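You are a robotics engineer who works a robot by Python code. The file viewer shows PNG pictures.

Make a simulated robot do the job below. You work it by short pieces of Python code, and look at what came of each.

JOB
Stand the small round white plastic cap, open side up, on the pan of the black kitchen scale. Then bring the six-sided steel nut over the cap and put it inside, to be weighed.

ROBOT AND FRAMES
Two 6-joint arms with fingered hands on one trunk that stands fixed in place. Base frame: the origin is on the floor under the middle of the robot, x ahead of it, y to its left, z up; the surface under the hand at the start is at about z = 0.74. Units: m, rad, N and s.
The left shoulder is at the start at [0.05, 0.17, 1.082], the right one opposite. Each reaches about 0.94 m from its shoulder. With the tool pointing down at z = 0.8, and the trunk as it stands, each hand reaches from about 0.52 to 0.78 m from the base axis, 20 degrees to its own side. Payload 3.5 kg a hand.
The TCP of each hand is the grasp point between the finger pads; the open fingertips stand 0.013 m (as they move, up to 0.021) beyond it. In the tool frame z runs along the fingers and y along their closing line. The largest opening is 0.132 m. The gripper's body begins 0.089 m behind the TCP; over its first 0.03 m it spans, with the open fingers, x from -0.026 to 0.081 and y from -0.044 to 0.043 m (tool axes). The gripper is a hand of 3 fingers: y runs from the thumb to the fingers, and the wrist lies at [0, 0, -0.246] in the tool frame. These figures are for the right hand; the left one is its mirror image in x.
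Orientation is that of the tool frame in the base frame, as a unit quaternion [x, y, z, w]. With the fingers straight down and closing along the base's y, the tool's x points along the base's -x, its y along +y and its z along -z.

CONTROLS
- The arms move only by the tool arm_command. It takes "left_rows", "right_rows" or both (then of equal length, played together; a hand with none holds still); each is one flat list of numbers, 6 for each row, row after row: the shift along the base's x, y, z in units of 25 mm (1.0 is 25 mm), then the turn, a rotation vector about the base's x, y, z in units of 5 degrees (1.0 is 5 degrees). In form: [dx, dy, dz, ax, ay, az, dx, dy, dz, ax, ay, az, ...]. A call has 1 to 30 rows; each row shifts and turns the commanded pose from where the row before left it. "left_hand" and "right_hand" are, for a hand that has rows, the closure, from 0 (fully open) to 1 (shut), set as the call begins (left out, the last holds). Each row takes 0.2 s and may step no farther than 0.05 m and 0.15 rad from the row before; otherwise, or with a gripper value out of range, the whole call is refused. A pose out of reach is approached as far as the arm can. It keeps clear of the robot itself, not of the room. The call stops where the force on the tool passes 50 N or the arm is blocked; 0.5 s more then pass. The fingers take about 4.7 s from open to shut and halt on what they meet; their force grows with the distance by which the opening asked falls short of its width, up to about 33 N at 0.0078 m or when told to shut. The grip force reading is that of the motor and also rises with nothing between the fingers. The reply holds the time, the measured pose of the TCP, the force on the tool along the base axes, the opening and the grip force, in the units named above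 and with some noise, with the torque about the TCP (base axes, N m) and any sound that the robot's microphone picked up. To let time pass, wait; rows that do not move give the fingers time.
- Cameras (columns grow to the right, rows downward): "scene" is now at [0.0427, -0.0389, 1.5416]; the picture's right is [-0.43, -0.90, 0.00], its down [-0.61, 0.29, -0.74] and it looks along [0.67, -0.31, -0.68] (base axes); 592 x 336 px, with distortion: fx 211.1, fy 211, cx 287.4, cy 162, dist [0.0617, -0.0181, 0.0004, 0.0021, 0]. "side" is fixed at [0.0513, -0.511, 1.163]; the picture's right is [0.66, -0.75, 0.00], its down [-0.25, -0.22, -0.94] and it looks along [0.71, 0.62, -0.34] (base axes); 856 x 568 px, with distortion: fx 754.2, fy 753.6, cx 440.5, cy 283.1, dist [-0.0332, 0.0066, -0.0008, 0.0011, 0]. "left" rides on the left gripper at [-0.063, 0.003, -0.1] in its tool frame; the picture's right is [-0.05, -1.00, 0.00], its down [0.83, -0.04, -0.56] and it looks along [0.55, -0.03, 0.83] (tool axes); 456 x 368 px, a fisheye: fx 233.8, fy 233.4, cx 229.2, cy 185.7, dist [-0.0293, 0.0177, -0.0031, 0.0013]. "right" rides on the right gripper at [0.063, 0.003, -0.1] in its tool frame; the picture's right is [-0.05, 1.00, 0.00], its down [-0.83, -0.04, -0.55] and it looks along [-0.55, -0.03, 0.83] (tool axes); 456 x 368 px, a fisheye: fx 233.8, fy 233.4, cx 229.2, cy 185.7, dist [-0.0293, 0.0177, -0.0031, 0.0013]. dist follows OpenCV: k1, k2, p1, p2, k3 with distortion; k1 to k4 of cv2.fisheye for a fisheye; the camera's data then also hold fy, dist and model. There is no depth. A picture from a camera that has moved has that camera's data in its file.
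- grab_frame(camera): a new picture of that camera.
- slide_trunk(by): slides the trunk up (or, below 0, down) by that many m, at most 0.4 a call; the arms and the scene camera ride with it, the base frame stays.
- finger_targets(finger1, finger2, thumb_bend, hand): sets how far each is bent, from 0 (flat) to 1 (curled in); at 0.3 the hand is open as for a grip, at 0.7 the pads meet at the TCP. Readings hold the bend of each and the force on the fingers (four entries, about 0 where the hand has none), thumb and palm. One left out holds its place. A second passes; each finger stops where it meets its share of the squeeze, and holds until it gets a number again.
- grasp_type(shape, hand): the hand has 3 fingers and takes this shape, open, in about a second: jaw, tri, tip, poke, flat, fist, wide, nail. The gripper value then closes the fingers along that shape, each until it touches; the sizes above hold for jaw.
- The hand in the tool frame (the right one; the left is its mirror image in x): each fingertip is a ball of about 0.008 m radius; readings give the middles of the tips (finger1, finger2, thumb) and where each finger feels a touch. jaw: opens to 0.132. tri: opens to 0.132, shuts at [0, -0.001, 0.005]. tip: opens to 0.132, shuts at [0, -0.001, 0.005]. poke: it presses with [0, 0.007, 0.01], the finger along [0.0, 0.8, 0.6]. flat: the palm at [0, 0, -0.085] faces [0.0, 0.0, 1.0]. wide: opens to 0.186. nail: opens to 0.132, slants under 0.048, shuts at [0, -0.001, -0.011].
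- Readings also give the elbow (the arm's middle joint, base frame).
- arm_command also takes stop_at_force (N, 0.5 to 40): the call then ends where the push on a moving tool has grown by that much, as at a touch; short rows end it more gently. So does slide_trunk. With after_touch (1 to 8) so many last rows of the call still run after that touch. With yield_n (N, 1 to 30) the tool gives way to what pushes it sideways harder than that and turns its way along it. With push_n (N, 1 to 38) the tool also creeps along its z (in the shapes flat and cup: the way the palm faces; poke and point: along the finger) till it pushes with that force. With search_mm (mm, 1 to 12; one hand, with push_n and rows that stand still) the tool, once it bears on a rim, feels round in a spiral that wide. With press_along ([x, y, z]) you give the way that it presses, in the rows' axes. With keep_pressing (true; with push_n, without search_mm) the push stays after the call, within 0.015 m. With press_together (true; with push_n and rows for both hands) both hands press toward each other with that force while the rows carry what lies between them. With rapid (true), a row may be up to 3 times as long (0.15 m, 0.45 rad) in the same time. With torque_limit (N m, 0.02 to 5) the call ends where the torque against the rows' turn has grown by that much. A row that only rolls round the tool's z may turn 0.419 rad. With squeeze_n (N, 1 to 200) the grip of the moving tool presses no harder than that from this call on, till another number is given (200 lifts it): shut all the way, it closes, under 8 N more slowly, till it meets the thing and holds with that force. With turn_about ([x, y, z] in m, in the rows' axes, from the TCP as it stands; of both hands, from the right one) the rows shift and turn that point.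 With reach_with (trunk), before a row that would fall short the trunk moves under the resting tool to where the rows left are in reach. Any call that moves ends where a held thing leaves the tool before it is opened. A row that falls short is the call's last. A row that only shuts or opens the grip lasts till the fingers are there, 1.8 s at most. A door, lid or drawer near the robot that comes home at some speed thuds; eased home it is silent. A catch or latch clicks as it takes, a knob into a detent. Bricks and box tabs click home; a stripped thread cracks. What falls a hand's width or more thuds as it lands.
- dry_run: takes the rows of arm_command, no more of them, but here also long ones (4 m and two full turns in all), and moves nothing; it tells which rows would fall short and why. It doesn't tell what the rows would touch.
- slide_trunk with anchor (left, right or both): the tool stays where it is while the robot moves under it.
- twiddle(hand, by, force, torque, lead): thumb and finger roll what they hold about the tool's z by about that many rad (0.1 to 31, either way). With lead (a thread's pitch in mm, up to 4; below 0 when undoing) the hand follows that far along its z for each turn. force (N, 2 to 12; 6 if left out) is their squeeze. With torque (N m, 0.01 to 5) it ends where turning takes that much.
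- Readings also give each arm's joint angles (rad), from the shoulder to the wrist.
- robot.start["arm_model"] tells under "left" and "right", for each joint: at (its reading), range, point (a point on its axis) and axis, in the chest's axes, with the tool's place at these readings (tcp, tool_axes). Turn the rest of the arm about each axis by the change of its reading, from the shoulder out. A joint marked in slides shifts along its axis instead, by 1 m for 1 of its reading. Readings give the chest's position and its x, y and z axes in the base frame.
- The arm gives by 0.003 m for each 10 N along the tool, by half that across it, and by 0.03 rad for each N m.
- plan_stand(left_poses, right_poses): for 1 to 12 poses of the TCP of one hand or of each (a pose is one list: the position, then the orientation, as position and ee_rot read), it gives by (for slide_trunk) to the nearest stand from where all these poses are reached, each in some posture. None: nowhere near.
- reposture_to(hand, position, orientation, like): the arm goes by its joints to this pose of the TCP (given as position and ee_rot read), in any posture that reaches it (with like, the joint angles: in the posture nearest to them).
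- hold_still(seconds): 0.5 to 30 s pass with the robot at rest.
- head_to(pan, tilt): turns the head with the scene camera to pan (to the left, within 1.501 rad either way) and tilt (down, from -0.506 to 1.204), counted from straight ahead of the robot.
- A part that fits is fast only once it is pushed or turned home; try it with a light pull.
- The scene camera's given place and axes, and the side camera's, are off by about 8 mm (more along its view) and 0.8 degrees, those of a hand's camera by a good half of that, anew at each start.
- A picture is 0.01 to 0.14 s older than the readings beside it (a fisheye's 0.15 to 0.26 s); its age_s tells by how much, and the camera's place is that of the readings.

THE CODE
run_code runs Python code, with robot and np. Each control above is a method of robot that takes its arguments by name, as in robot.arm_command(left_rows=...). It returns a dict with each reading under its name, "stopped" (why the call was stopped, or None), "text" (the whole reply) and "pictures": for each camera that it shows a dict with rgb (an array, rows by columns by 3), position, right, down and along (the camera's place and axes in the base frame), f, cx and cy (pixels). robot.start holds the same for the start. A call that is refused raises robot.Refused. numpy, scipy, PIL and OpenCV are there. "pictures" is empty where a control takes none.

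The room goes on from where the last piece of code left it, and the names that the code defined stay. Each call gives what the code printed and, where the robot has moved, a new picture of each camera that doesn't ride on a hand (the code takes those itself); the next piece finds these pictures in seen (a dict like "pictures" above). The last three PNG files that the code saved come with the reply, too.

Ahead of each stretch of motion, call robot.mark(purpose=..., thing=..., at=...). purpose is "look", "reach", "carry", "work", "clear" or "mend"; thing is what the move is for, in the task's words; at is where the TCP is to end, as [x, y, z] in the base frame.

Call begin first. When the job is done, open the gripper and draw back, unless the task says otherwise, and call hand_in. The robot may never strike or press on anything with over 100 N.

Request:
begin()

```text
The code runs in /workdir/runs/start0.
time_s: 0.0
left_position: [0.6584, 0.1993, 1.0413]
left_ee_rot: [0.0, 1.0, 0.0, 0.0]
left_wrist_force: [-0.2, -1.1, -1.2]
left_wrist_torque: [0.01, 0.02, 0.02]
left_gripper_width: 0.1318
left_gripper_force: 0.1
left_shape: jaw
left_bend: [0.3, 0.3, 0.3]
left_finger forces: [0.0, 0.0, 0.1, 0.1, 0.1, 0.1]
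left_fingertips: [[-0.0121, 0.0733, 0.0054], [0.0118, 0.0736, 0.0054], [0.0003, -0.0749, 0.0042]]
left_joint angles: [0.049, 1.899, 0.0, 0.222, 0.0, -1.899, 1.522]
left_elbow: [0.5617, 0.1973, 1.2568]
right_position: [0.6274, -0.2734, 1.0446]
right_ee_rot: [0.0, 1.0, 0.0, 0.0]
right_wrist_force: [0.2, 0.3, -0.4]
right_wrist_torque: [0.01, -0.03, 0.02]
right_gripper_width: 0.132
right_gripper_force: 0.0
right_shape: jaw
right_bend: [0.3, 0.3, 0.3]
right_finger forces: [0.0, 0.0, 0.1, 0.0, 0.0, 0.1]
right_fingertips: [[0.0119, 0.0738, 0.0049], [-0.013, 0.0749, 0.0054], [0.0005, -0.0759, 0.0036]]
right_joint angles: [0.178, 1.915, 0.0, 0.202, 0.0, -1.915, -1.749]
right_elbow: [0.5333, -0.2583, 1.2614]
trunk travel left (down, up): [-0.567, 0.143]
chest position: [-0.0009, 0.0001, 1.0796]
chest axes: [[1.0, 0.0, -0.0003], [0.0, 1.0, 0.0001], [0.0003, -0.0001, 1.0]]
head pan, tilt: [-0.44, 0.744]
at 0 s; pictures: scene, side
```

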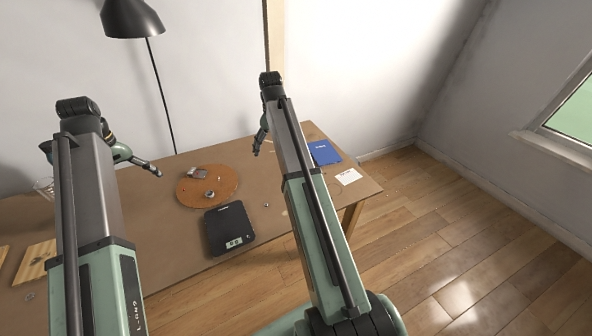

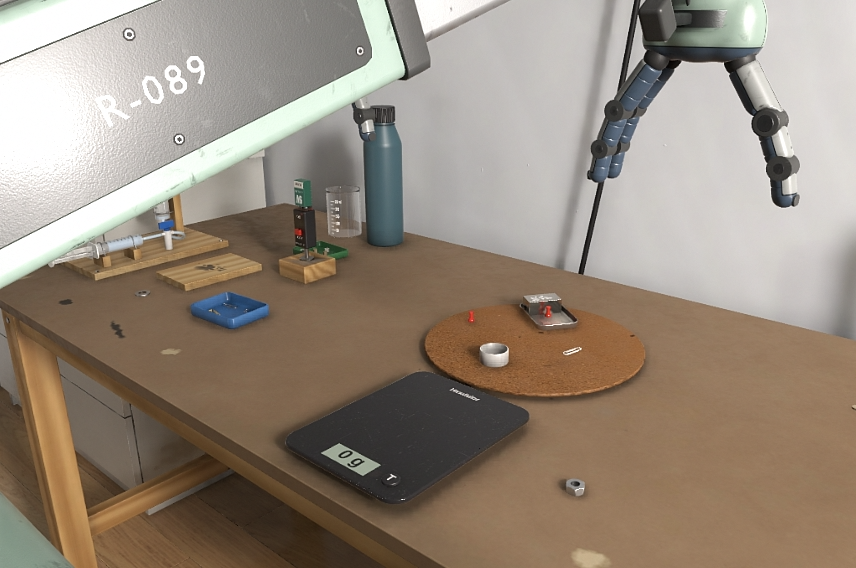

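```python
from PIL import Image
import cv2
print(robot.start.keys())
P={}
for c in ['scene','side','left','right']:
    r=robot.grab_frame(camera=c)
    p=r['pictures'][c]; P[c]=p
    print(c,{k:(v if k!='rgb' else v.shape) for k,v in p.items()})
    Image.fromarray(p['rgb']).save(f'{c}0.png')
def crop(p,box,s,name):
    im=Image.fromarray(p['rgb']).crop(box); im=im.resize((im.width*s,im.height*s),Image.BICUBIC); im.save(name)
crop(P['side'],(400,270,680,520),4,'a.png')
crop(P['scene'],(160,150,300,270),8,'b.png')
im=Image.fromarray(np.hstack([P['left']['rgb'],P['right']['rgb']])); im.resize((im.width*2,im.height*2),Image.BICUBIC).save('c.png')
```

```text
dict_keys(['stopped', 'text', 'time_s', 'left_position', 'left_ee_rot', 'left_wrist_force', 'left_wrist_torque', 'left_gripper_width', 'left_gripper_force', 'left_shape', 'left_bend', 'left_finger forces', 'left_fingertips', 'left_joint angles', 'left_elbow', 'right_position', 'right_ee_rot', 'right_wrist_force', 'right_wrist_torque', 'right_gripper_width', 'right_gripper_force', 'right_shape', 'right_bend', 'right_finger forces', 'right_fingertips', 'right_joint angles', 'right_elbow', 'trunk travel left (down, up)', 'chest position', 'chest axes', 'head pan, tilt', 'pictures', 'arm_model'])
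scene {'position': array([ 0.0427, -0.0389,  1.5416]), 'right': array([-4.264e-01, -9.045e-01,  1.000e-04]), 'down': array([-0.6129,  0.2889, -0.7354]), 'along': array([ 0.6652, -0.3136, -0.6776]), 'f': 211.1, 'cx': 287.4, 'cy': 162.0, 'fy': 211.0, 'dist': array([ 0.0617, -0.0181,  0.0004,  0.0021,  0.    ]), 'model': 'radial', 'age_s': 0.027, 'rgb': (336, 592, 3)}
side {'position': array([ 0.0513, -0.511 ,  1.163 ]), 'right': array([ 0.6618, -0.7497,  0.    ]), 'down': array([-0.2523, -0.2227, -0.9417]), 'along': array([ 0.7059,  0.6232, -0.3365]), 'f': 754.2, 'cx': 440.5, 'cy': 283.1, 'fy': 753.6, 'dist': array([-0.0332,  0.0066, -0.0008,  0.0011,  0.    ]), 'model': 'radial', 'age_s': 0.023, 'rgb': (568, 856, 3)}
left {'position': array([0.7198, 0.2032, 1.1413]), 'right': array([ 0.052 , -0.9986, -0.0013]), 'down': array([-0.8302, -0.0439,  0.5556]), 'along': array([-0.555 , -0.0277, -0.8315]), 'f': 233.8, 'cx': 229.2, 'cy': 185.7, 'fy': 233.4, 'dist': array([-0.0293,  0.0177, -0.0031,  0.0013]), 'model': 'fisheye', 'age_s': 0.225, 'rgb': (368, 456, 3)}
right {'position': array([ 0.5656, -0.2712,  1.1453]), 'right': array([ 0.0523,  0.9986, -0.0017]), 'down': array([ 0.8311, -0.0425,  0.5545]), 'along': array([ 0.5537, -0.0303, -0.8321]), 'f': 233.8, 'cx': 229.2, 'cy': 185.7, 'fy': 233.4, 'dist': array([-0.0293,  0.0177, -0.0031,  0.0013]), 'model': 'fisheye', 'age_s': 0.208, 'rgb': (368, 456, 3)}
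at 0 s; pictures: a.png, b.png, c.png
```

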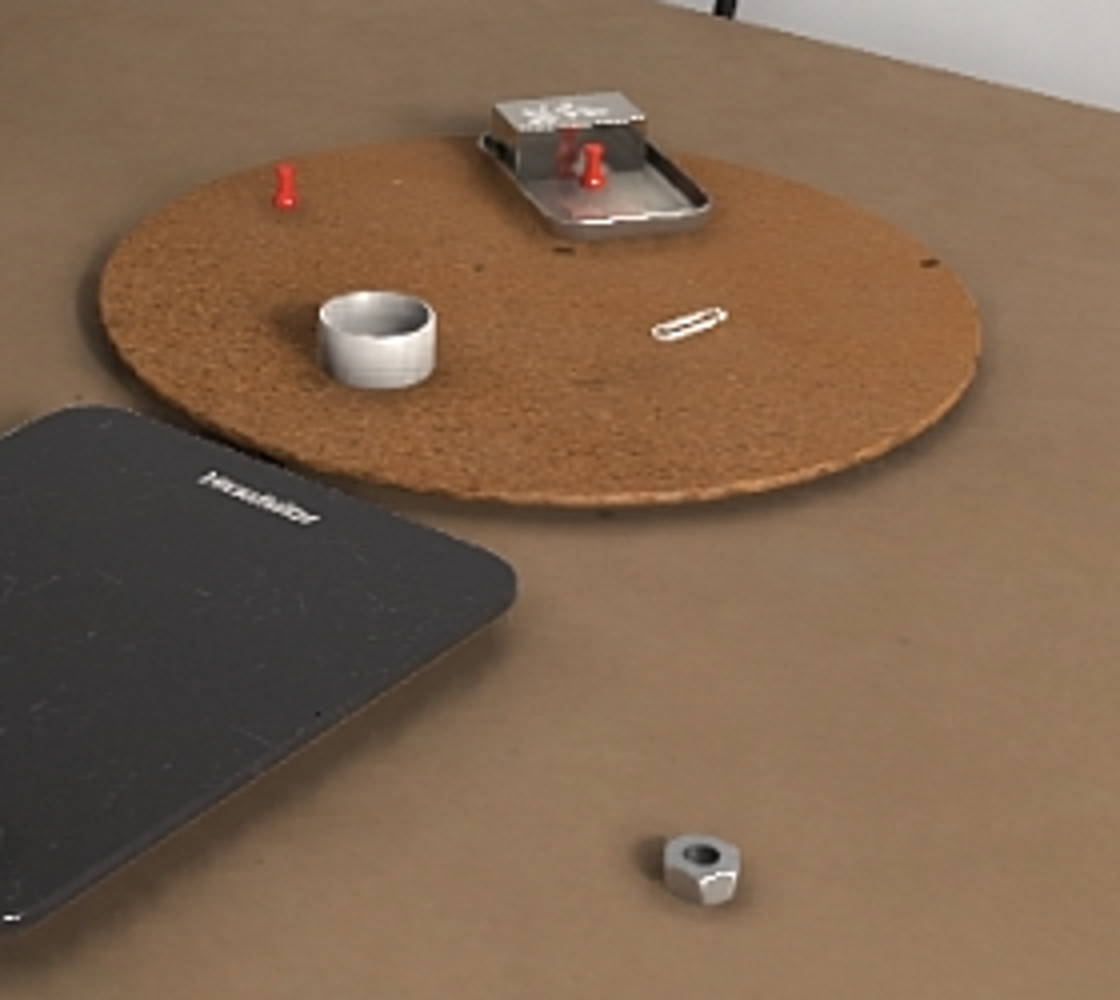

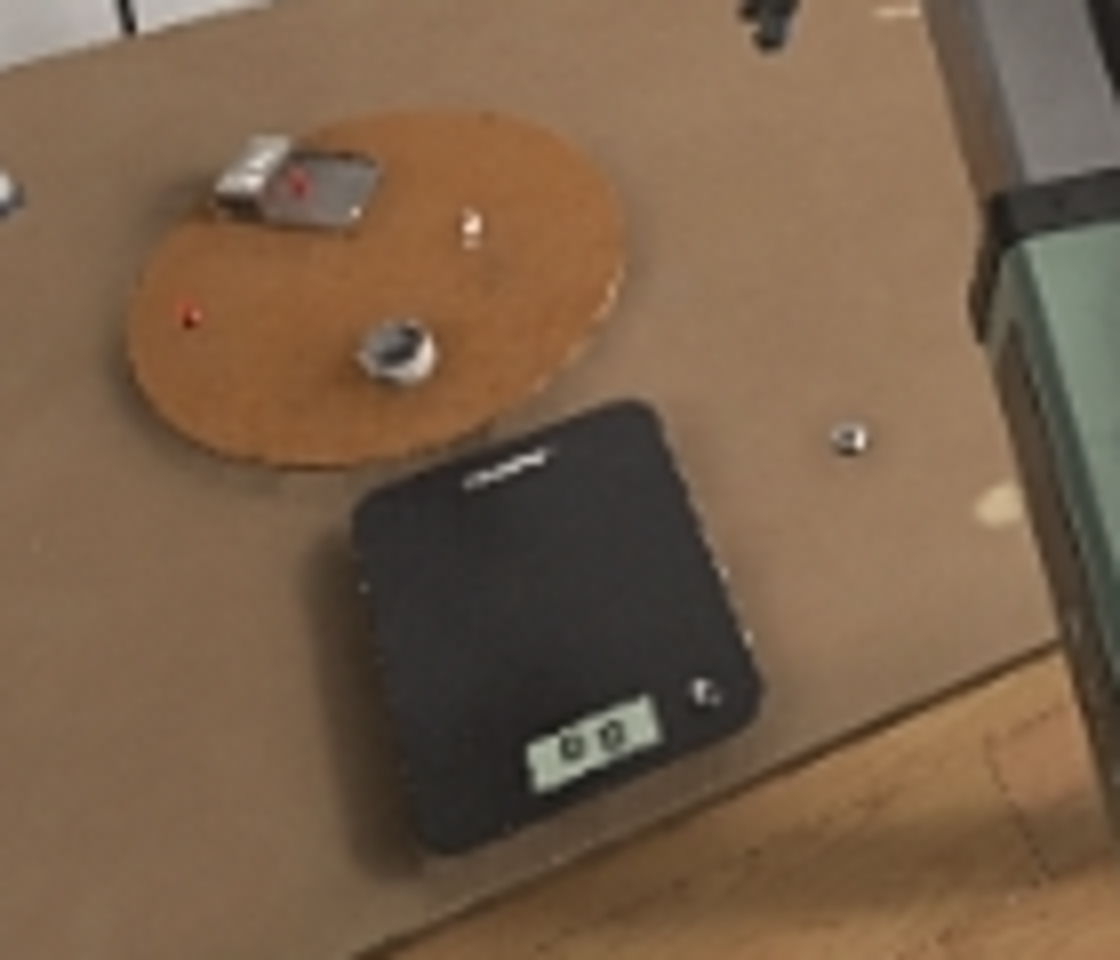

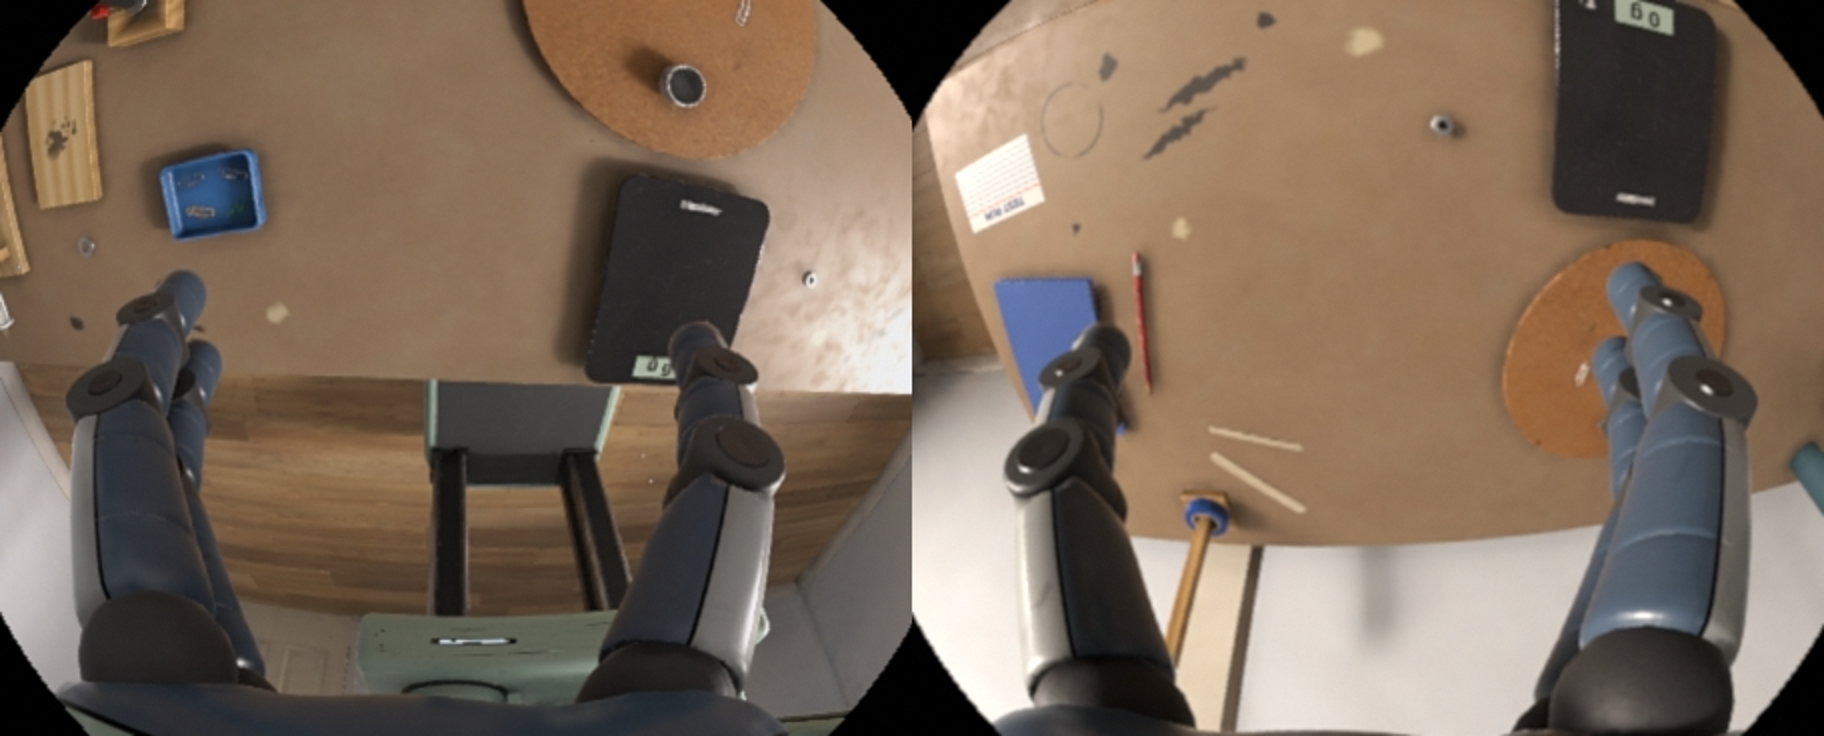

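```python
def ray(p,u,v):
    K=np.array([[p['f'],0,p['cx']],[0,p['fy'],p['cy']],[0,0,1.]])
    pt=np.array([[[u,v]]],float)
    if p['model']=='fisheye': n=cv2.fisheye.undistortPoints(pt,K,np.array(p['dist'],float))[0,0]
    else: n=cv2.undistortPoints(pt,K,np.array(p['dist'],float))[0,0]
    d=n[0]*p['right']+n[1]*p['down']+p['along']
    return np.array(p['position']),d/np.linalg.norm(d)
def proj(p,X):
    X=np.atleast_2d(X)-p['position']
    C=np.stack([X@p['right'],X@p['down'],X@p['along']],1)
    K=np.array([[p['f'],0,p['cx']],[0,p['fy'],p['cy']],[0,0,1.]])
    if p['model']=='fisheye': o=cv2.fisheye.projectPoints(C[None],np.zeros(3),np.zeros(3),K,np.array(p['dist'],float))[0]
    else: o=cv2.projectPoints(C,np.zeros(3),np.zeros(3),K,np.array(p['dist'],float))[0]
    return o.reshape(-1,2)
def onz(p,u,v,z):
    o,d=ray(p,u,v); return o+d*(z-o[2])/d[2]
def tri(obs):
    A=np.zeros((3,3));b=np.zeros(3);R=[]
    for p,u,v in obs:
        o,d=ray(p,u,v);M=np.eye(3)-np.outer(d,d);A+=M;b+=M@o;R.append((o,M))
    X=np.linalg.solve(A,b)
    return X.round(4),[round(float(np.linalg.norm(M@(X-o))),4) for o,M in R]
sd=lambda x,y:(P['side'],400+(x+.5)/4-.5,270+(y+.5)/4-.5)
sc=lambda x,y:(P['scene'],160+(x+.5)/8-.5,150+(y+.5)/8-.5)
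lf=lambda x,y:(P['left'],(x+.5)/2-.5,(y+.5)/2-.5)
rt=lambda x,y:(P['right'],(x-912+.5)/2-.5,(y+.5)/2-.5)
print('cap top',tri([sd(377,314),sc(396,346),lf(684,86)]))
print('nut top',tri([sd(702,853),sc(849,436),lf(810,279),rt(1441,124)]))
print('logo',tri([sd(259,497),sc(508,468),lf(701,208),rt(1636,200)]))
print('T',tri([(P['side'],391,478),sc(705,690),rt(1589,2)]))
print('disp',tri([(P['side'],350.5,460),sc(594,744),rt(1644,14)]))
print('clip',tri([sd(690,324),sc(471,227),lf(744,10),rt(1582,375)]))
for z in (.74,.75,.76):
    print(z,[onz(*o,z).round(4) for o in [sd(702,853),sc(849,436),lf(810,279),rt(1441,124)]])
print('capw',np.linalg.norm(onz(*sd(318,314),.765)-onz(*sd(437,314),.765)))
print('nutw',np.linalg.norm(onz(*sd(664,853),.75)-onz(*sd(741,853),.75)))
crop(P['side'],(90,260,290,350),5,'a.png')
crop(P['side'],(555,468,600,505),20,'b.png')
crop(P['right'],(245,45,285,80),20,'c.png')
print(robot.start['arm_model'])
```

```text
cap top (array([0.7615, 0.0216, 0.7635]), [0.0056, 0.0067, 0.002])
nut top (array([ 0.5982, -0.2035,  0.7421]), [0.003, 0.0138, 0.0034, 0.0146])
logo (array([ 0.6524, -0.0209,  0.7535]), [0.0041, 0.0109, 0.0006, 0.0083])
T (array([ 0.4737, -0.0816,  0.7612]), [0.0067, 0.0138, 0.009])
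disp (array([ 0.4726, -0.0256,  0.7572]), [0.0064, 0.0136, 0.0085])
clip (array([ 0.8551, -0.0409,  0.7433]), [0.005, 0.0102, 0.0019, 0.0082])
0.74 [array([ 0.5969, -0.2013,  0.74  ]), array([ 0.614 , -0.1978,  0.74  ]), array([ 0.5998, -0.2013,  0.74  ]), array([ 0.5884, -0.2142,  0.74  ])]
0.75 [array([ 0.584 , -0.2087,  0.75  ]), array([ 0.6069, -0.1958,  0.75  ]), array([ 0.6028, -0.1912,  0.75  ]), array([ 0.5879, -0.2156,  0.75  ])]
0.76 [array([ 0.5711, -0.216 ,  0.76  ]), array([ 0.5998, -0.1938,  0.76  ]), array([ 0.6058, -0.1812,  0.76  ]), array([ 0.5873, -0.217 ,  0.76  ])]
capw 0.03759125875790097
nutw 0.0180259208686422
{'left': {'at': [0.04869, 1.89909, 0.00017, 0.22218, 0.0, -1.89909, 1.5221], 'range': [[-1.8675, 1.8675], [0.66323, 2.40855], [0.0, 0.0], [0.0, 0.27925], [-2.86234, 2.86234], [-2.00713, 2.00713], [-3.00197, 3.00197]], 'point': [[0.0497, 0.1701, -0.1293], [0.0497, 0.1701, 0.0007], [0.3333, 0.1839, 0.0975], [0.5623, 0.1951, 0.1757], [0.5623, 0.1951, 0.1757], [0.6568, 0.1997, 0.208], [0.6568, 0.1997, 0.143]], 'axis': [[-0.0003, 0.0001, 1.0], [0.0487, -0.9988, 0.0001], [0.0, 0.0, 0.0], [0.9453, 0.0462, 0.3228], [-0.9453, -0.0462, -0.3228], [0.0487, -0.9988, 0.0001], [-0.0003, 0.0, 1.0]], 'slides': [False, False, False, True, False, False, False], 'tcp': [0.6569, 0.1997, -0.0383], 'tool_axes': [[-1.0, 0.0, -0.0003], [0.0, 1.0, 0.0], [0.0003, 0.0, -1.0]]}, 'right': {'at': [0.1775, 1.91532, 0.0, 0.20298, 0.0, -1.91532, -1.7483], 'range': [[-1.8675, 1.8675], [0.66323, 2.40855], [0.0, 0.0], [0.0, 0.27925], [-2.86234, 2.86234], [-2.00713, 2.00713], [-3.00197, 3.00197]], 'point': [[0.0497, -0.1699, -0.1293], [0.0497, -0.1699, 0.0007], [0.3276, -0.2197, 0.1021], [0.5341, -0.2568, 0.1775], [0.5341, -0.2568, 0.1775], [0.6267, -0.2734, 0.2113], [0.6268, -0.2734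, 0.1463]], 'axis': [[0.0003, -0.0001, -1.0], [-0.1765, -0.9843, 0.0], [0.0, 0.0, 0.0], [0.9264, -0.1661, 0.338], [0.9264, -0.1661, 0.338], [-0.1765, -0.9843, 0.0001], [0.0003, -0.0001, -1.0]], 'slides': [False, False, False, True, False, False, False], 'tcp': [0.6268, -0.2734, -0.0351], 'tool_axes': [[-1.0, 0.0, -0.0003], [0.0, 1.0, -0.0001], [0.0003, -0.0001, -1.0]]}}
at 0 s; pictures: a.png, b.png, c.png
```

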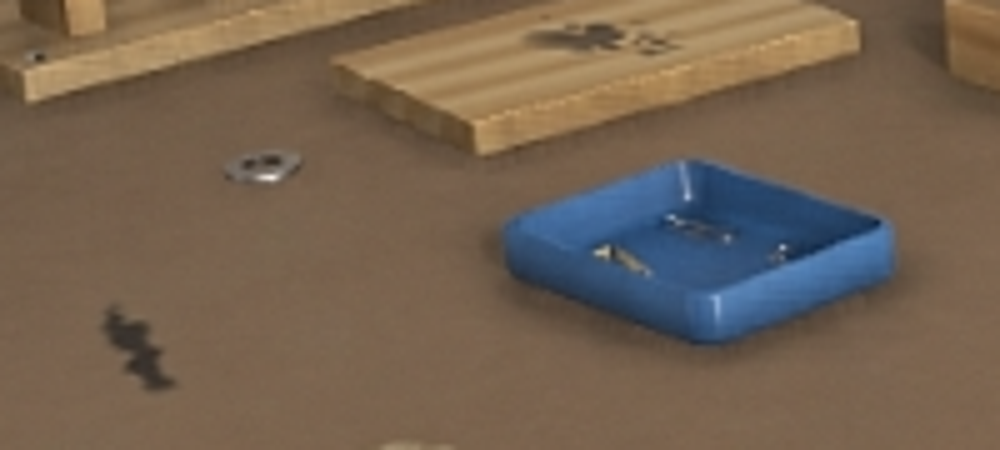

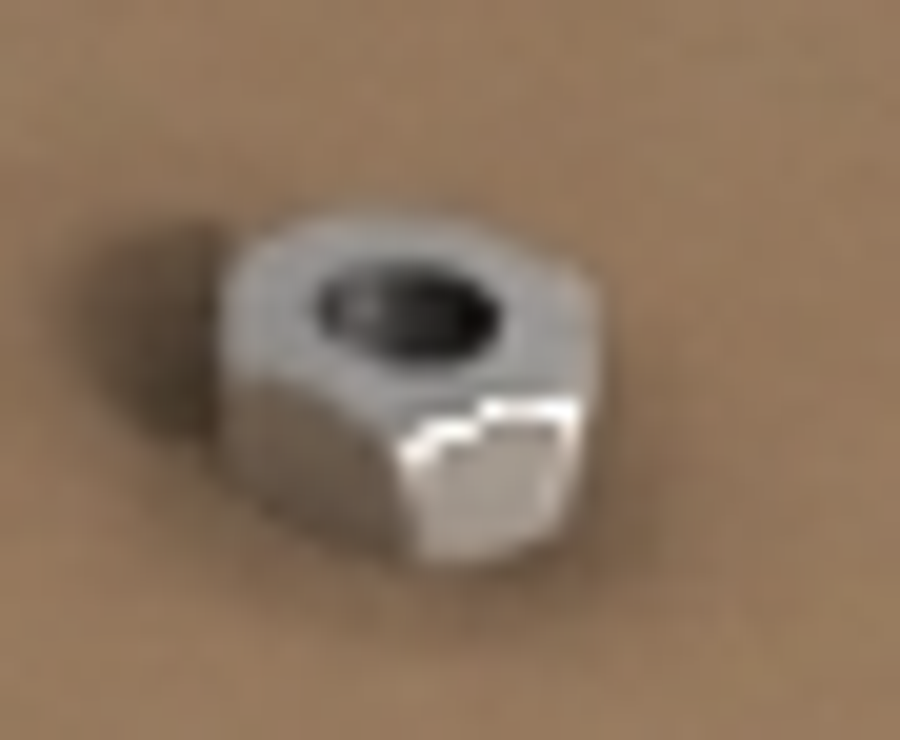

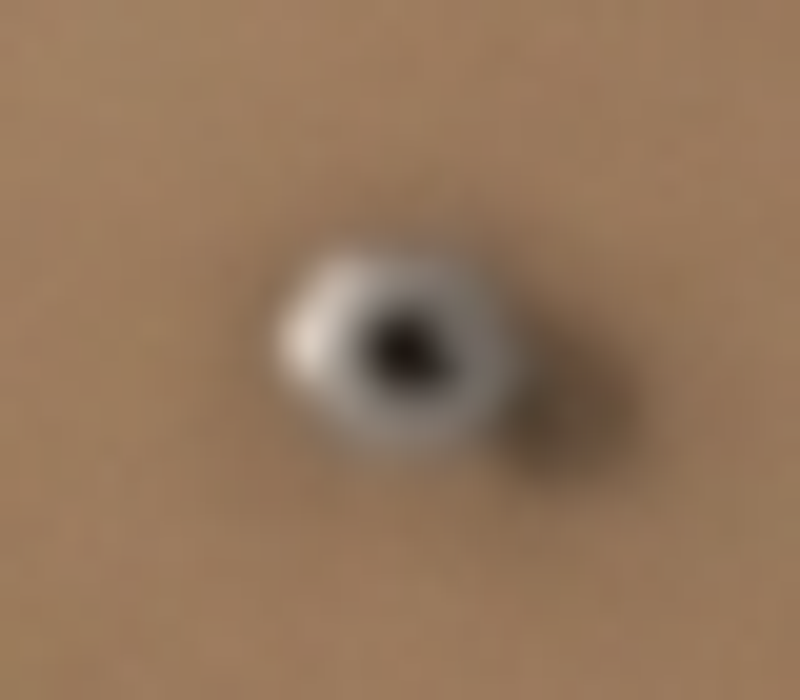

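```python
from scipy.spatial.transform import Rotation as Rot
def grab(c,n=4):
    ims=[];
    for i in range(n):
        r=robot.grab_frame(camera=c); p=dict(r['pictures'][c]); ims.append(p['rgb'].astype(float))
    p['rgb']=np.mean(ims,0).round().astype(np.uint8); p['cam']=c; p['r']={k:v for k,v in r.items() if k!='pictures'}
    return p
P={c:grab(c) for c in ['scene','side','left','right']}
print(P['left']['r'])
S=robot.start
for h in ['left','right']:
  for t in (6,8,10,12):
    d=(np.array([0.762,0.021,0.76])-np.array(S[h+'_position']))/0.025
    r=robot.dry_run(**{h+'_rows':list(d)+[0,-t/5,0]})
    print(h,t,r['text'])
def gcrop(p,box,s,step=10,marks=None):
    from PIL import ImageDraw
    im=Image.fromarray(p['rgb']).crop(box); im=im.resize((im.width*s,im.height*s),Image.BICUBIC)
    D=ImageDraw.Draw(im)
    for u in range(-(-box[0]//step)*step,box[2],step):
        x=(u-box[0]+.5)*s; D.line([x,0,x,8],fill='yellow'); D.text((x+2,8),str(u),fill='yellow')
    for v in range(-(-box[1]//step)*step,box[3],step):
        y=(v-box[1]+.5)*s; D.line([0,y,8,y],fill='yellow'); D.text((10,y-5),str(v),fill='yellow')
    if marks is not None:
        for u,v in marks:
            x=(u-box[0]+.5)*s;y=(v-box[1]+.5)*s; D.ellipse([x-1,y-1,x+1,y+1],fill='lime')
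    return im
def tips(S,h):
    return Rot.from_quat(S[h+'_ee_rot']).apply(np.array(S[h+'_fingertips']))+np.array(S[h+'_position'])
def ball(p,c,r=0.008,n=24):
    d=c-p['position'];d/=np.linalg.norm(d);a=np.cross(d,[1,0.1,0.2]);a/=np.linalg.norm(a);b=np.cross(d,a)
    t=np.linspace(0,2*np.pi,n,endpoint=False)
    return proj(p,np.vstack([c+r*(np.outer(np.cos(t),a)+np.outer(np.sin(t),b)),c]))
def balls(p,S,h): return np.vstack([ball(p,c) for c in tips(S,h)])
def hcat(ims,name):
    W=sum(i.width for i in ims);H=max(i.height for i in ims);o=Image.new('RGB',(W,H));x=0
    for i in ims:o.paste(i,(x,0));x+=i.width
    o.save(name)
m=balls(P['left'],S,'left');hcat([gcrop(P['left'],(55,120,125,200),10,marks=m),gcrop(P['left'],(320,140,390,220),10,marks=m)],'a.png')
m=balls(P['right'],S,'right');hcat([gcrop(P['right'],(55,140,125,220),10,marks=m),gcrop(P['right'],(325,120,395,200),10,marks=m)],'b.png')
m=np.vstack([balls(P['side'],S,'right'),balls(P['side'],S,'left')]);hcat([gcrop(P['side'],(340,95,395,155),8,marks=m),gcrop(P['side'],(575,135,640,195),8,marks=m),gcrop(P['side'],(755,160,815,220),8,marks=m)],'c.png')
```

```text
{'stopped': None, 'text': 'taken', 'taken': ''}
left 6 left hand would fall short: row 1 (row 1: joint 3 at its end (1 is at the shoulder); short by 0.014 m and 0.0 rad; no clear posture reaches the last pose from here; it does with the tool turned by [0.0, -0.262, 0.0] rad about the base axes; with reach_with the robot looks for a place from which the rows are in reach)
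left fingertips at the last pose, as now bent (base frame): [[0.773, 0.095, 0.758], [0.749, 0.095, 0.755], [0.761, -0.054, 0.757]]
left 8 every row is in reach
left fingertips at the last pose, as now bent (base frame): [[0.773, 0.095, 0.758], [0.75, 0.095, 0.755], [0.761, -0.054, 0.757]]
left 10 every row is in reach
left fingertips at the last pose, as now bent (base frame): [[0.774, 0.095, 0.759], [0.75, 0.095, 0.754], [0.762, -0.054, 0.758]]
left 12 every row is in reach
left fingertips at the last pose, as now bent (base frame): [[0.774, 0.095, 0.759], [0.75, 0.095, 0.754], [0.762, -0.054, 0.758]]
right 6 right hand would fall short: row 1 (row 1: joint 3 at its end (1 is at the shoulder); short by 0.037 m and 0.0 rad; no clear posture reaches the last pose from here; it does with the tool turned by [0.367, -0.367, 0.035] rad about the base axes; with reach_with the robot looks for a place from which the rows are in reach)
right fingertips at the last pose, as now bent (base frame): [[0.75, 0.095, 0.755], [0.774, 0.095, 0.758], [0.762, -0.054, 0.757]]
right 8 right hand would fall short: row 1 (row 1: joint 3 at its end (1 is at the shoulder); short by 0.02 m and 0.0 rad; no clear posture reaches the last pose from here; it does with the tool turned by [0.367, -0.367, 0.052] rad about the base axes; with reach_with the robot looks for a place from which the rows are in reach)
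right fingertips at the last pose, as now bent (base frame): [[0.751, 0.095, 0.755], [0.774, 0.095, 0.758], [0.762, -0.054, 0.757]]
right 10 every row is in reach
right fingertips at the last pose, as now bent (base frame): [[0.751, 0.095, 0.754], [0.774, 0.095, 0.759], [0.762, -0.054, 0.757]]
right 12 every row is in reach
right fingertips at the last pose, as now bent (base frame): [[0.751, 0.095, 0.754], [0.775, 0.095, 0.759], [0.763, -0.054, 0.757]]
at 0 s; pictures: scene, side, a.png, b.png, c.png
```

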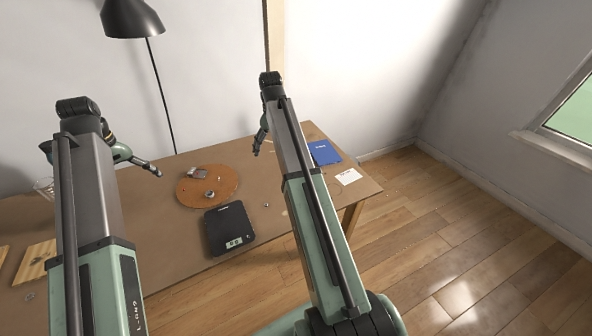

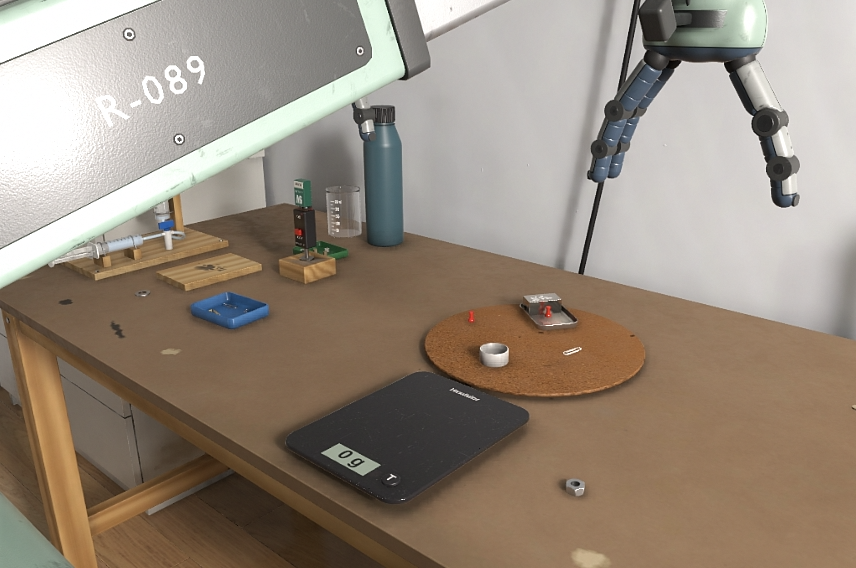

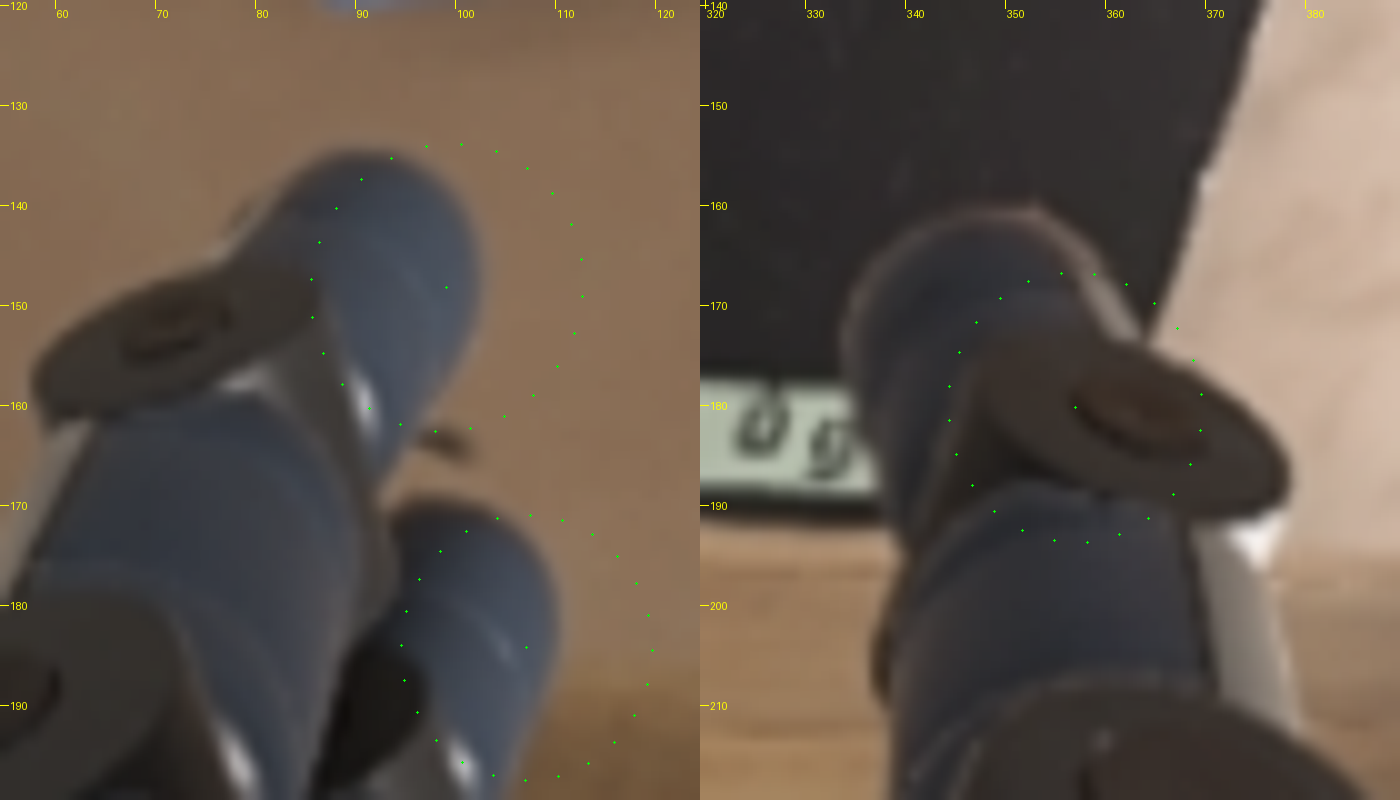

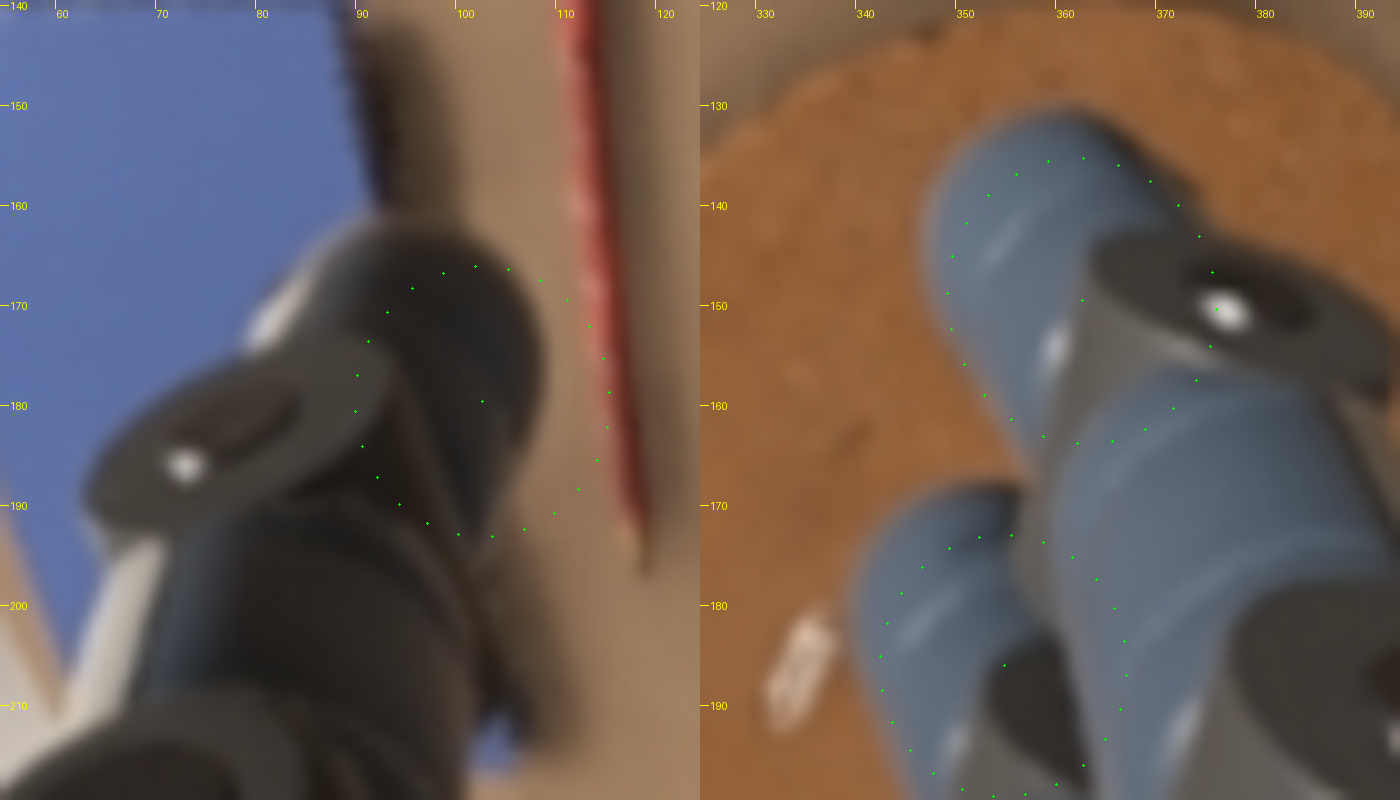

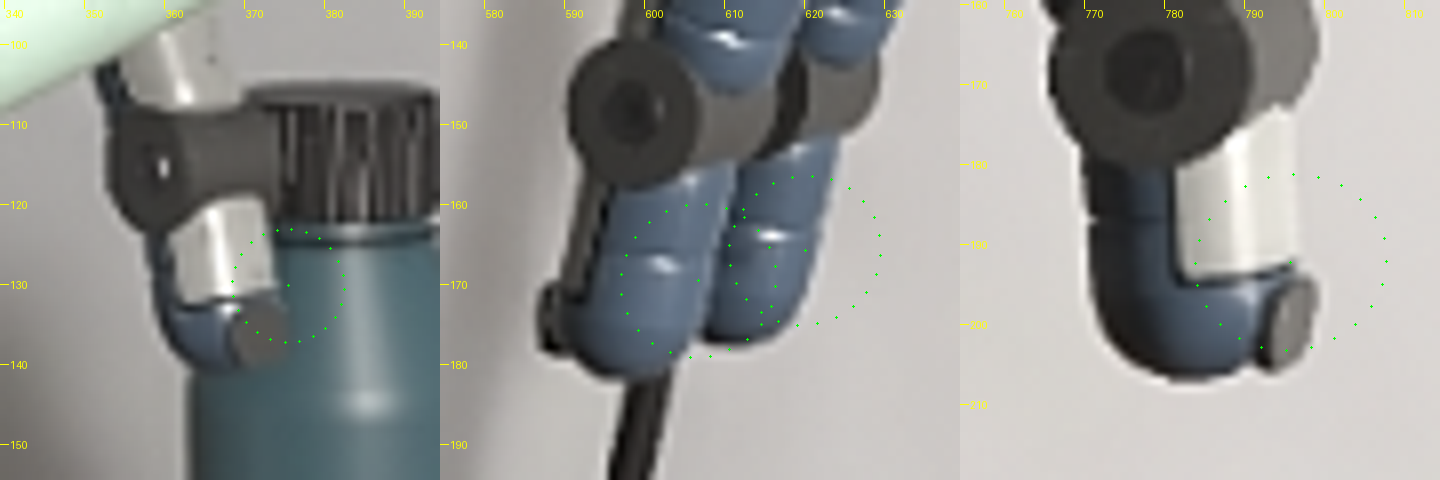

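```python
from scipy.optimize import least_squares
CAMS=['scene','side','left','right']
def corr(p,x):
    B=np.stack([p['right'],p['down'],p['along']],1)
    B2=B@Rot.from_rotvec(x[3:]).as_matrix()
    q=dict(p);q['position']=p['position']+B@x[:3];q['right'],q['down'],q['along']=B2.T
    return q
OBS={ # name -> list of (pic,u,v,sigma)
'cap':[sd(377,314)+(.6,),sc(396,346)+(.6,),lf(684,86)+(.6,)],
'nut':[sd(702,853)+(.5,),sc(849,436)+(.5,),lf(810,279)+(.7,),(P['right'],264.9,62.0,.4)],
'logo':[sd(259,497)+(.7,),sc(508,468)+(.6,),lf(701,208)+(.7,),rt(1636,200)+(.7,)],
'T':[(P['side'],391,478,.8),sc(705,690)+(.7,),rt(1589,2)+(1.5,)],
'disp':[(P['side'],350.5,460,.8),sc(594,744)+(.5,)],
'clip':[sd(690,324)+(.6,),sc(471,227)+(.7,),lf(744,10)+(1.5,),(P['right'],334.5,186.3,.5)],
'st1':[(P['side'],590,558,2),sc(1002,505)+(1,),(P['right'],225.7,20.3,1)],
'st2':[(P['side'],170,351.5,1),(P['left'],138,156,.8)],
'tab':[(P['side'],142,293,.8),(P['left'],43,123,.7),(P['scene'],29,297,1)],
'pin':[sd(285,188)+(.7,),sc(189,316)+(.7,)],
}
tl=tips(S,'left');tr=tips(S,'right')
nomR=np.array([[0.012,0.074,0.005],[-0.012,0.074,0.005],[0,-0.075,0.004]]);nomL=nomR*[-1,1,1]
def toolpose_from_cam(p): return None
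tl=Rot.from_quat(S['left_ee_rot']).apply(nomL)+np.array([0.6569-0.0009,0.1997,1.0413])+[0.0008,0,0]
tr=Rot.from_quat(S['right_ee_rot']).apply(nomR)+np.array([0.628,-0.2738,1.045])
FIX=[(P['left'],tl[0],89.5,148.5,1.5),(P['left'],tl[1],97.8,182.2,1.5),(P['left'],tl[2],346.8,174,1.5),
(P['right'],tr[0],360,144.4,1.5),(P['right'],tr[1],351.7,180.5,1.5),(P['right'],tr[2],96,175.3,1.5),
(P['side'],tl[2],366,134.2,1.2),(P['side'],tr[0],597,173.5,1.2),(P['side'],tr[1],611.5,169.5,1.2),(P['side'],tr[2],783,195,1.5)]
def BA(verbose=True):
    global OFF,PT
    names=list(OBS)
    x0=np.concatenate([np.zeros(24)]+[tri([o[:3] for o in OBS[n]])[0] for n in names])
    def res(x):
        off={c:x[6*i:6*i+6] for i,c in enumerate(CAMS)}
        pts={n:x[24+3*i:27+3*i] for i,n in enumerate(names)}
        r=[]
        for c in CAMS:
            k=1 if c in('scene','side') else .55
            r+=list(off[c][:3]/(np.array([.006,.006,.01])*k))+list(off[c][3:]/(np.radians(.6)*k))
        for n in names:
            for p,u,v,s in OBS[n]: r+=list((proj(corr(p,off[p['cam']]),pts[n])[0]-[u,v])/s)
        for p,X,u,v,s in FIX: r+=list((proj(corr(p,off[p['cam']]),X)[0]-[u,v])/s)
        r+=[(pts['st1'][2]-pts['st2'][2])/.0005,(pts['nut'][2]-pts['st1'][2]-.008)/.001,(pts['logo'][2]-pts['disp'][2])/.001,(pts['tab'][2]-pts['st2'][2]-.001)/.001]
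        return np.array(r)
    s=least_squares(res,x0,x_scale=1e-3)
    sdv=np.sqrt(np.diag(np.linalg.inv(s.jac.T@s.jac)))
    OFF={c:s.x[6*i:6*i+6] for i,c in enumerate(CAMS)};PT={n:s.x[24+3*i:27+3*i] for i,n in enumerate(names)}
    print('chi2',2*s.cost,'dof',len(s.fun)-len(s.x),'max',abs(s.fun).max())
    for c in CAMS: print(c,(OFF[c][:3]*1e3).round(1),np.degrees(OFF[c][3:]).round(2))
    for i,n in enumerate(names): print(n,PT[n].round(4),(sdv[24+3*i:27+3*i]*1e3).round(1))
BA()
C=lambda p:corr(p,OFF[p['cam']])
hcat([gcrop(P['side'],(472,335,517,375),16,5),gcrop(P['left'],(320,22,362,62),16,5)],'a.png')
gcrop(P['side'],(275,360,545,515),5,20).save('b.png')
```

```text
chi2 25.802791151845057 dof 54 max 1.6958213413310783
scene [  6.9   0.3 -12.5] [-0.22  0.7   0.13]
side [ 2.7 -3.9 -2.8] [-0.02  0.4   0.35]
left [ 5.6  3.1 -0.9] [-0.19  0.31  0.44]
right [3.6 2.7 3.7] [-0.23  0.05 -0.03]
cap [0.757  0.01   0.7658] [1.5 1.2 1.6]
nut [ 0.5946 -0.2107  0.7475] [1.4 0.9 1.6]
logo [ 0.6498 -0.0296  0.758 ] [1.4 1.2 1.5]
T [ 0.4734 -0.0857  0.7604] [2.1 1.9 2.3]
disp [ 0.4723 -0.031   0.7577] [1.8 1.9 1.7]
clip [ 0.8487 -0.0507  0.7486] [2.3 1.7 2.2]
st1 [ 0.5196 -0.2713  0.7395] [1.9 1.4 1.7]
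st2 [0.5102 0.37   0.7395] [1.9 2.4 1.7]
tab [0.5987 0.6082 0.7406] [2.3 3.7 1.9]
pin [0.8422 0.1153 0.755 ] [5.  4.  3.4]
at 0 s; pictures: a.png, b.png
```

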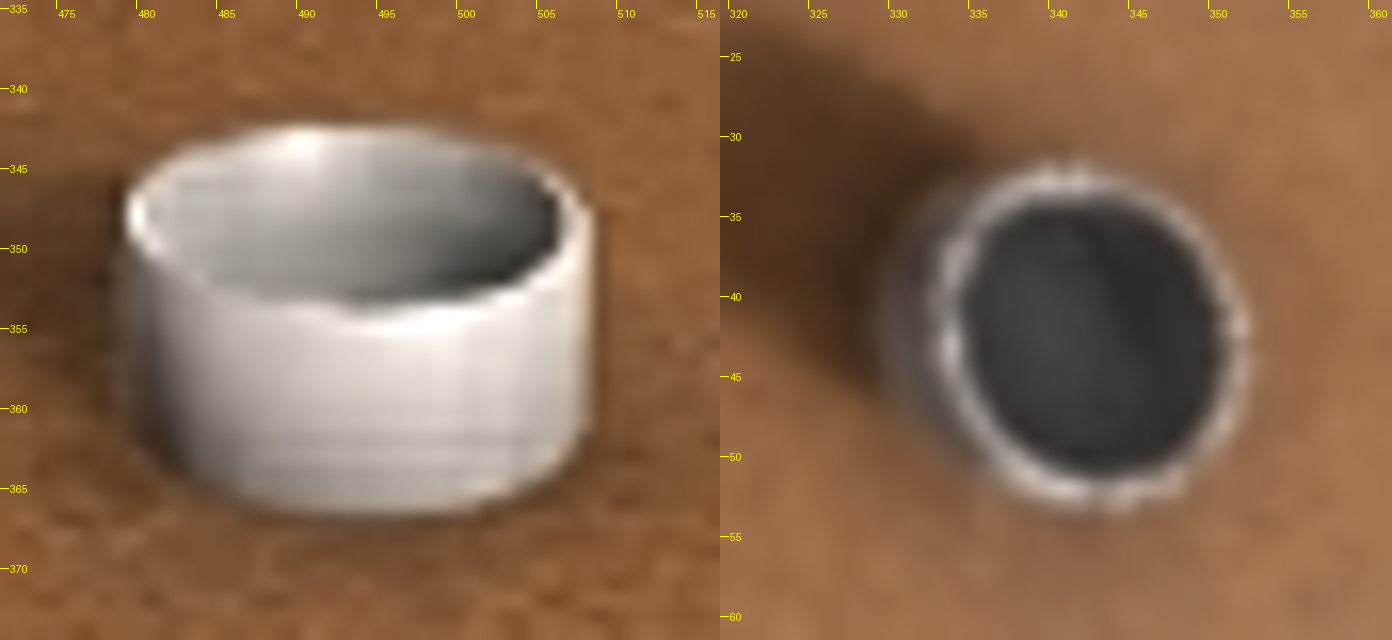

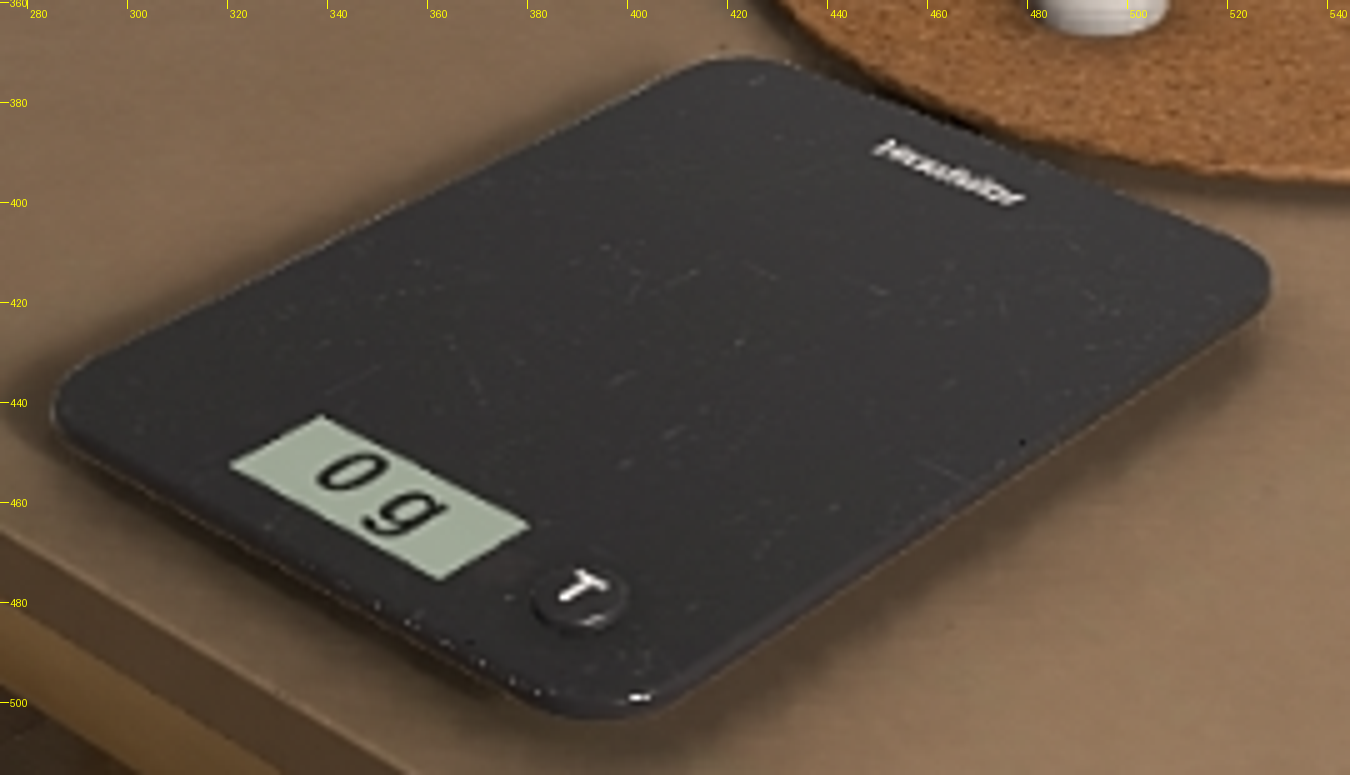

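```python
R0=Rot.from_quat([0,1,0,0])
def ori(yaw,tilt=0): return Rot.from_euler('z',yaw,degrees=True)*Rot.from_euler('y',-tilt,degrees=True)*R0
cmd={'p':np.array([0.6278,-0.2736,1.0448]),'R':R0}
def rows_to(p,R=None,n=10,via=None,ease=True):
    p=np.array(p,float);R=cmd['R'] if R is None else R
    t=np.linspace(0,1,n+1); s=(1-np.cos(np.pi*t))/2 if ease else t
    ctrl=[cmd['p']]+[np.array(v,float) for v in (via or [])]+[p]
    from math import comb
    k=len(ctrl)-1;u=np.linspace(0,1,400)
    B=sum(np.outer(comb(k,i)*u**i*(1-u)**(k-i),c) for i,c in enumerate(ctrl))
    L=np.r_[0,np.cumsum(np.linalg.norm(np.diff(B,axis=0),axis=1))]
    pts=np.stack([np.interp(s*L[-1],L,B[:,j]) for j in range(3)],1)
    rv=(R*cmd['R'].inv()).as_rotvec()
    return np.hstack([np.diff(pts,axis=0)/.025,np.outer(np.diff(s),rv)/np.radians(5)]),p,R
def show(r):
    global last;last=r
    print('stopped:',r['stopped'])
    for k in r:
        if k.startswith('right_') and k not in('right_elbow',) or k in('time_s','chest position') or 'sound' in k or 'touch' in k or 'mean' in k: print(' ',k,r[k])
def move(p,R=None,n=10,via=None,ease=True,**kw):
    rows,p,R=rows_to(p,R,n,via,ease)
    r=robot.arm_command(right_rows=[float(x) for x in rows.ravel()],**kw)
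    cmd['p'],cmd['R']=p,R
    if r['stopped']: cmd['p']=np.array(r['right_position'])
    show(r);return r
Rc=ori(14,9.5)
zc=Rc.apply([0,0,1]);yc=Rc.apply([0,1,0])
capg=np.array([0.757,0.010,0.7605])-zc*0.012-yc*0.001
pre=capg+[-0.003,-0.001,0.045]
rows,_,_=rows_to(pre,Rc,16,via=[pre+[-0.01,-0.02,0.09]])
print(capg,pre,np.linalg.norm(rows[:,:3],axis=1).max()*.025)
d=robot.dry_run(right_rows=list(rows.ravel())+list((capg-pre)/.025)+[0,0,0]);print(d['text'])
if 'every row' in d['text']:
    robot.mark(purpose='reach',thing='white plastic cap',at=[float(x) for x in capg])
    r1=move(pre,Rc,16,via=[pre+[-0.01,-0.02,0.09]],right_hand=0.6)
    P1={c:grab(c) for c in CAMS}
    m=np.vstack([balls(C(P1['right']),r1,'right'),proj(C(P1['right']),PT['cap']),proj(C(P1['right']),PT['clip'])])
    gcrop(P1['right'],(0,0,456,368),3,20,m).save('a.png')
    gcrop(P1['side'],(440,270,560,380),9,10,balls(C(P1['side']),r1,'right')).save('b.png')
```

```text
[0.75532018 0.00855056 0.77233543] [0.75232018 0.00755056 0.81733543] 0.0380579769540213
every row is in reach
right fingertips at the last pose, as now bent (base frame): [[0.726, 0.078, 0.767], [0.749, 0.084, 0.771], [0.773, -0.064, 0.77]]
stopped: None
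  time_s 4.3
  right_position [0.7523, 0.0083, 0.8178]
  right_ee_rot [-0.12, 0.989, 0.01, 0.082]
  right_wrist_force [-0.3, 0.4, -0.1]
  right_wrist_torque [-0.01, -0.01, 0.01]
  right_gripper_width 0.0524
  right_gripper_force 0.1
  right_shape jaw
  right_bend [0.55, 0.55, 0.54]
  right_finger forces [0.1, 0.0, 0.0, 0.1, 0.1, 0.1]
  right_fingertips [[0.012, 0.0339, 0.0057], [-0.0127, 0.0345, 0.0058], [0.0001, -0.0349, 0.0039]]
  right_joint angles [-0.248, 1.541, 0.0, 0.264, 0.0, -1.375, -1.564]
  chest position [-0.0008, 0.0004, 1.0796]
at 4 s; pictures: scene, side, a.png, b.png
```

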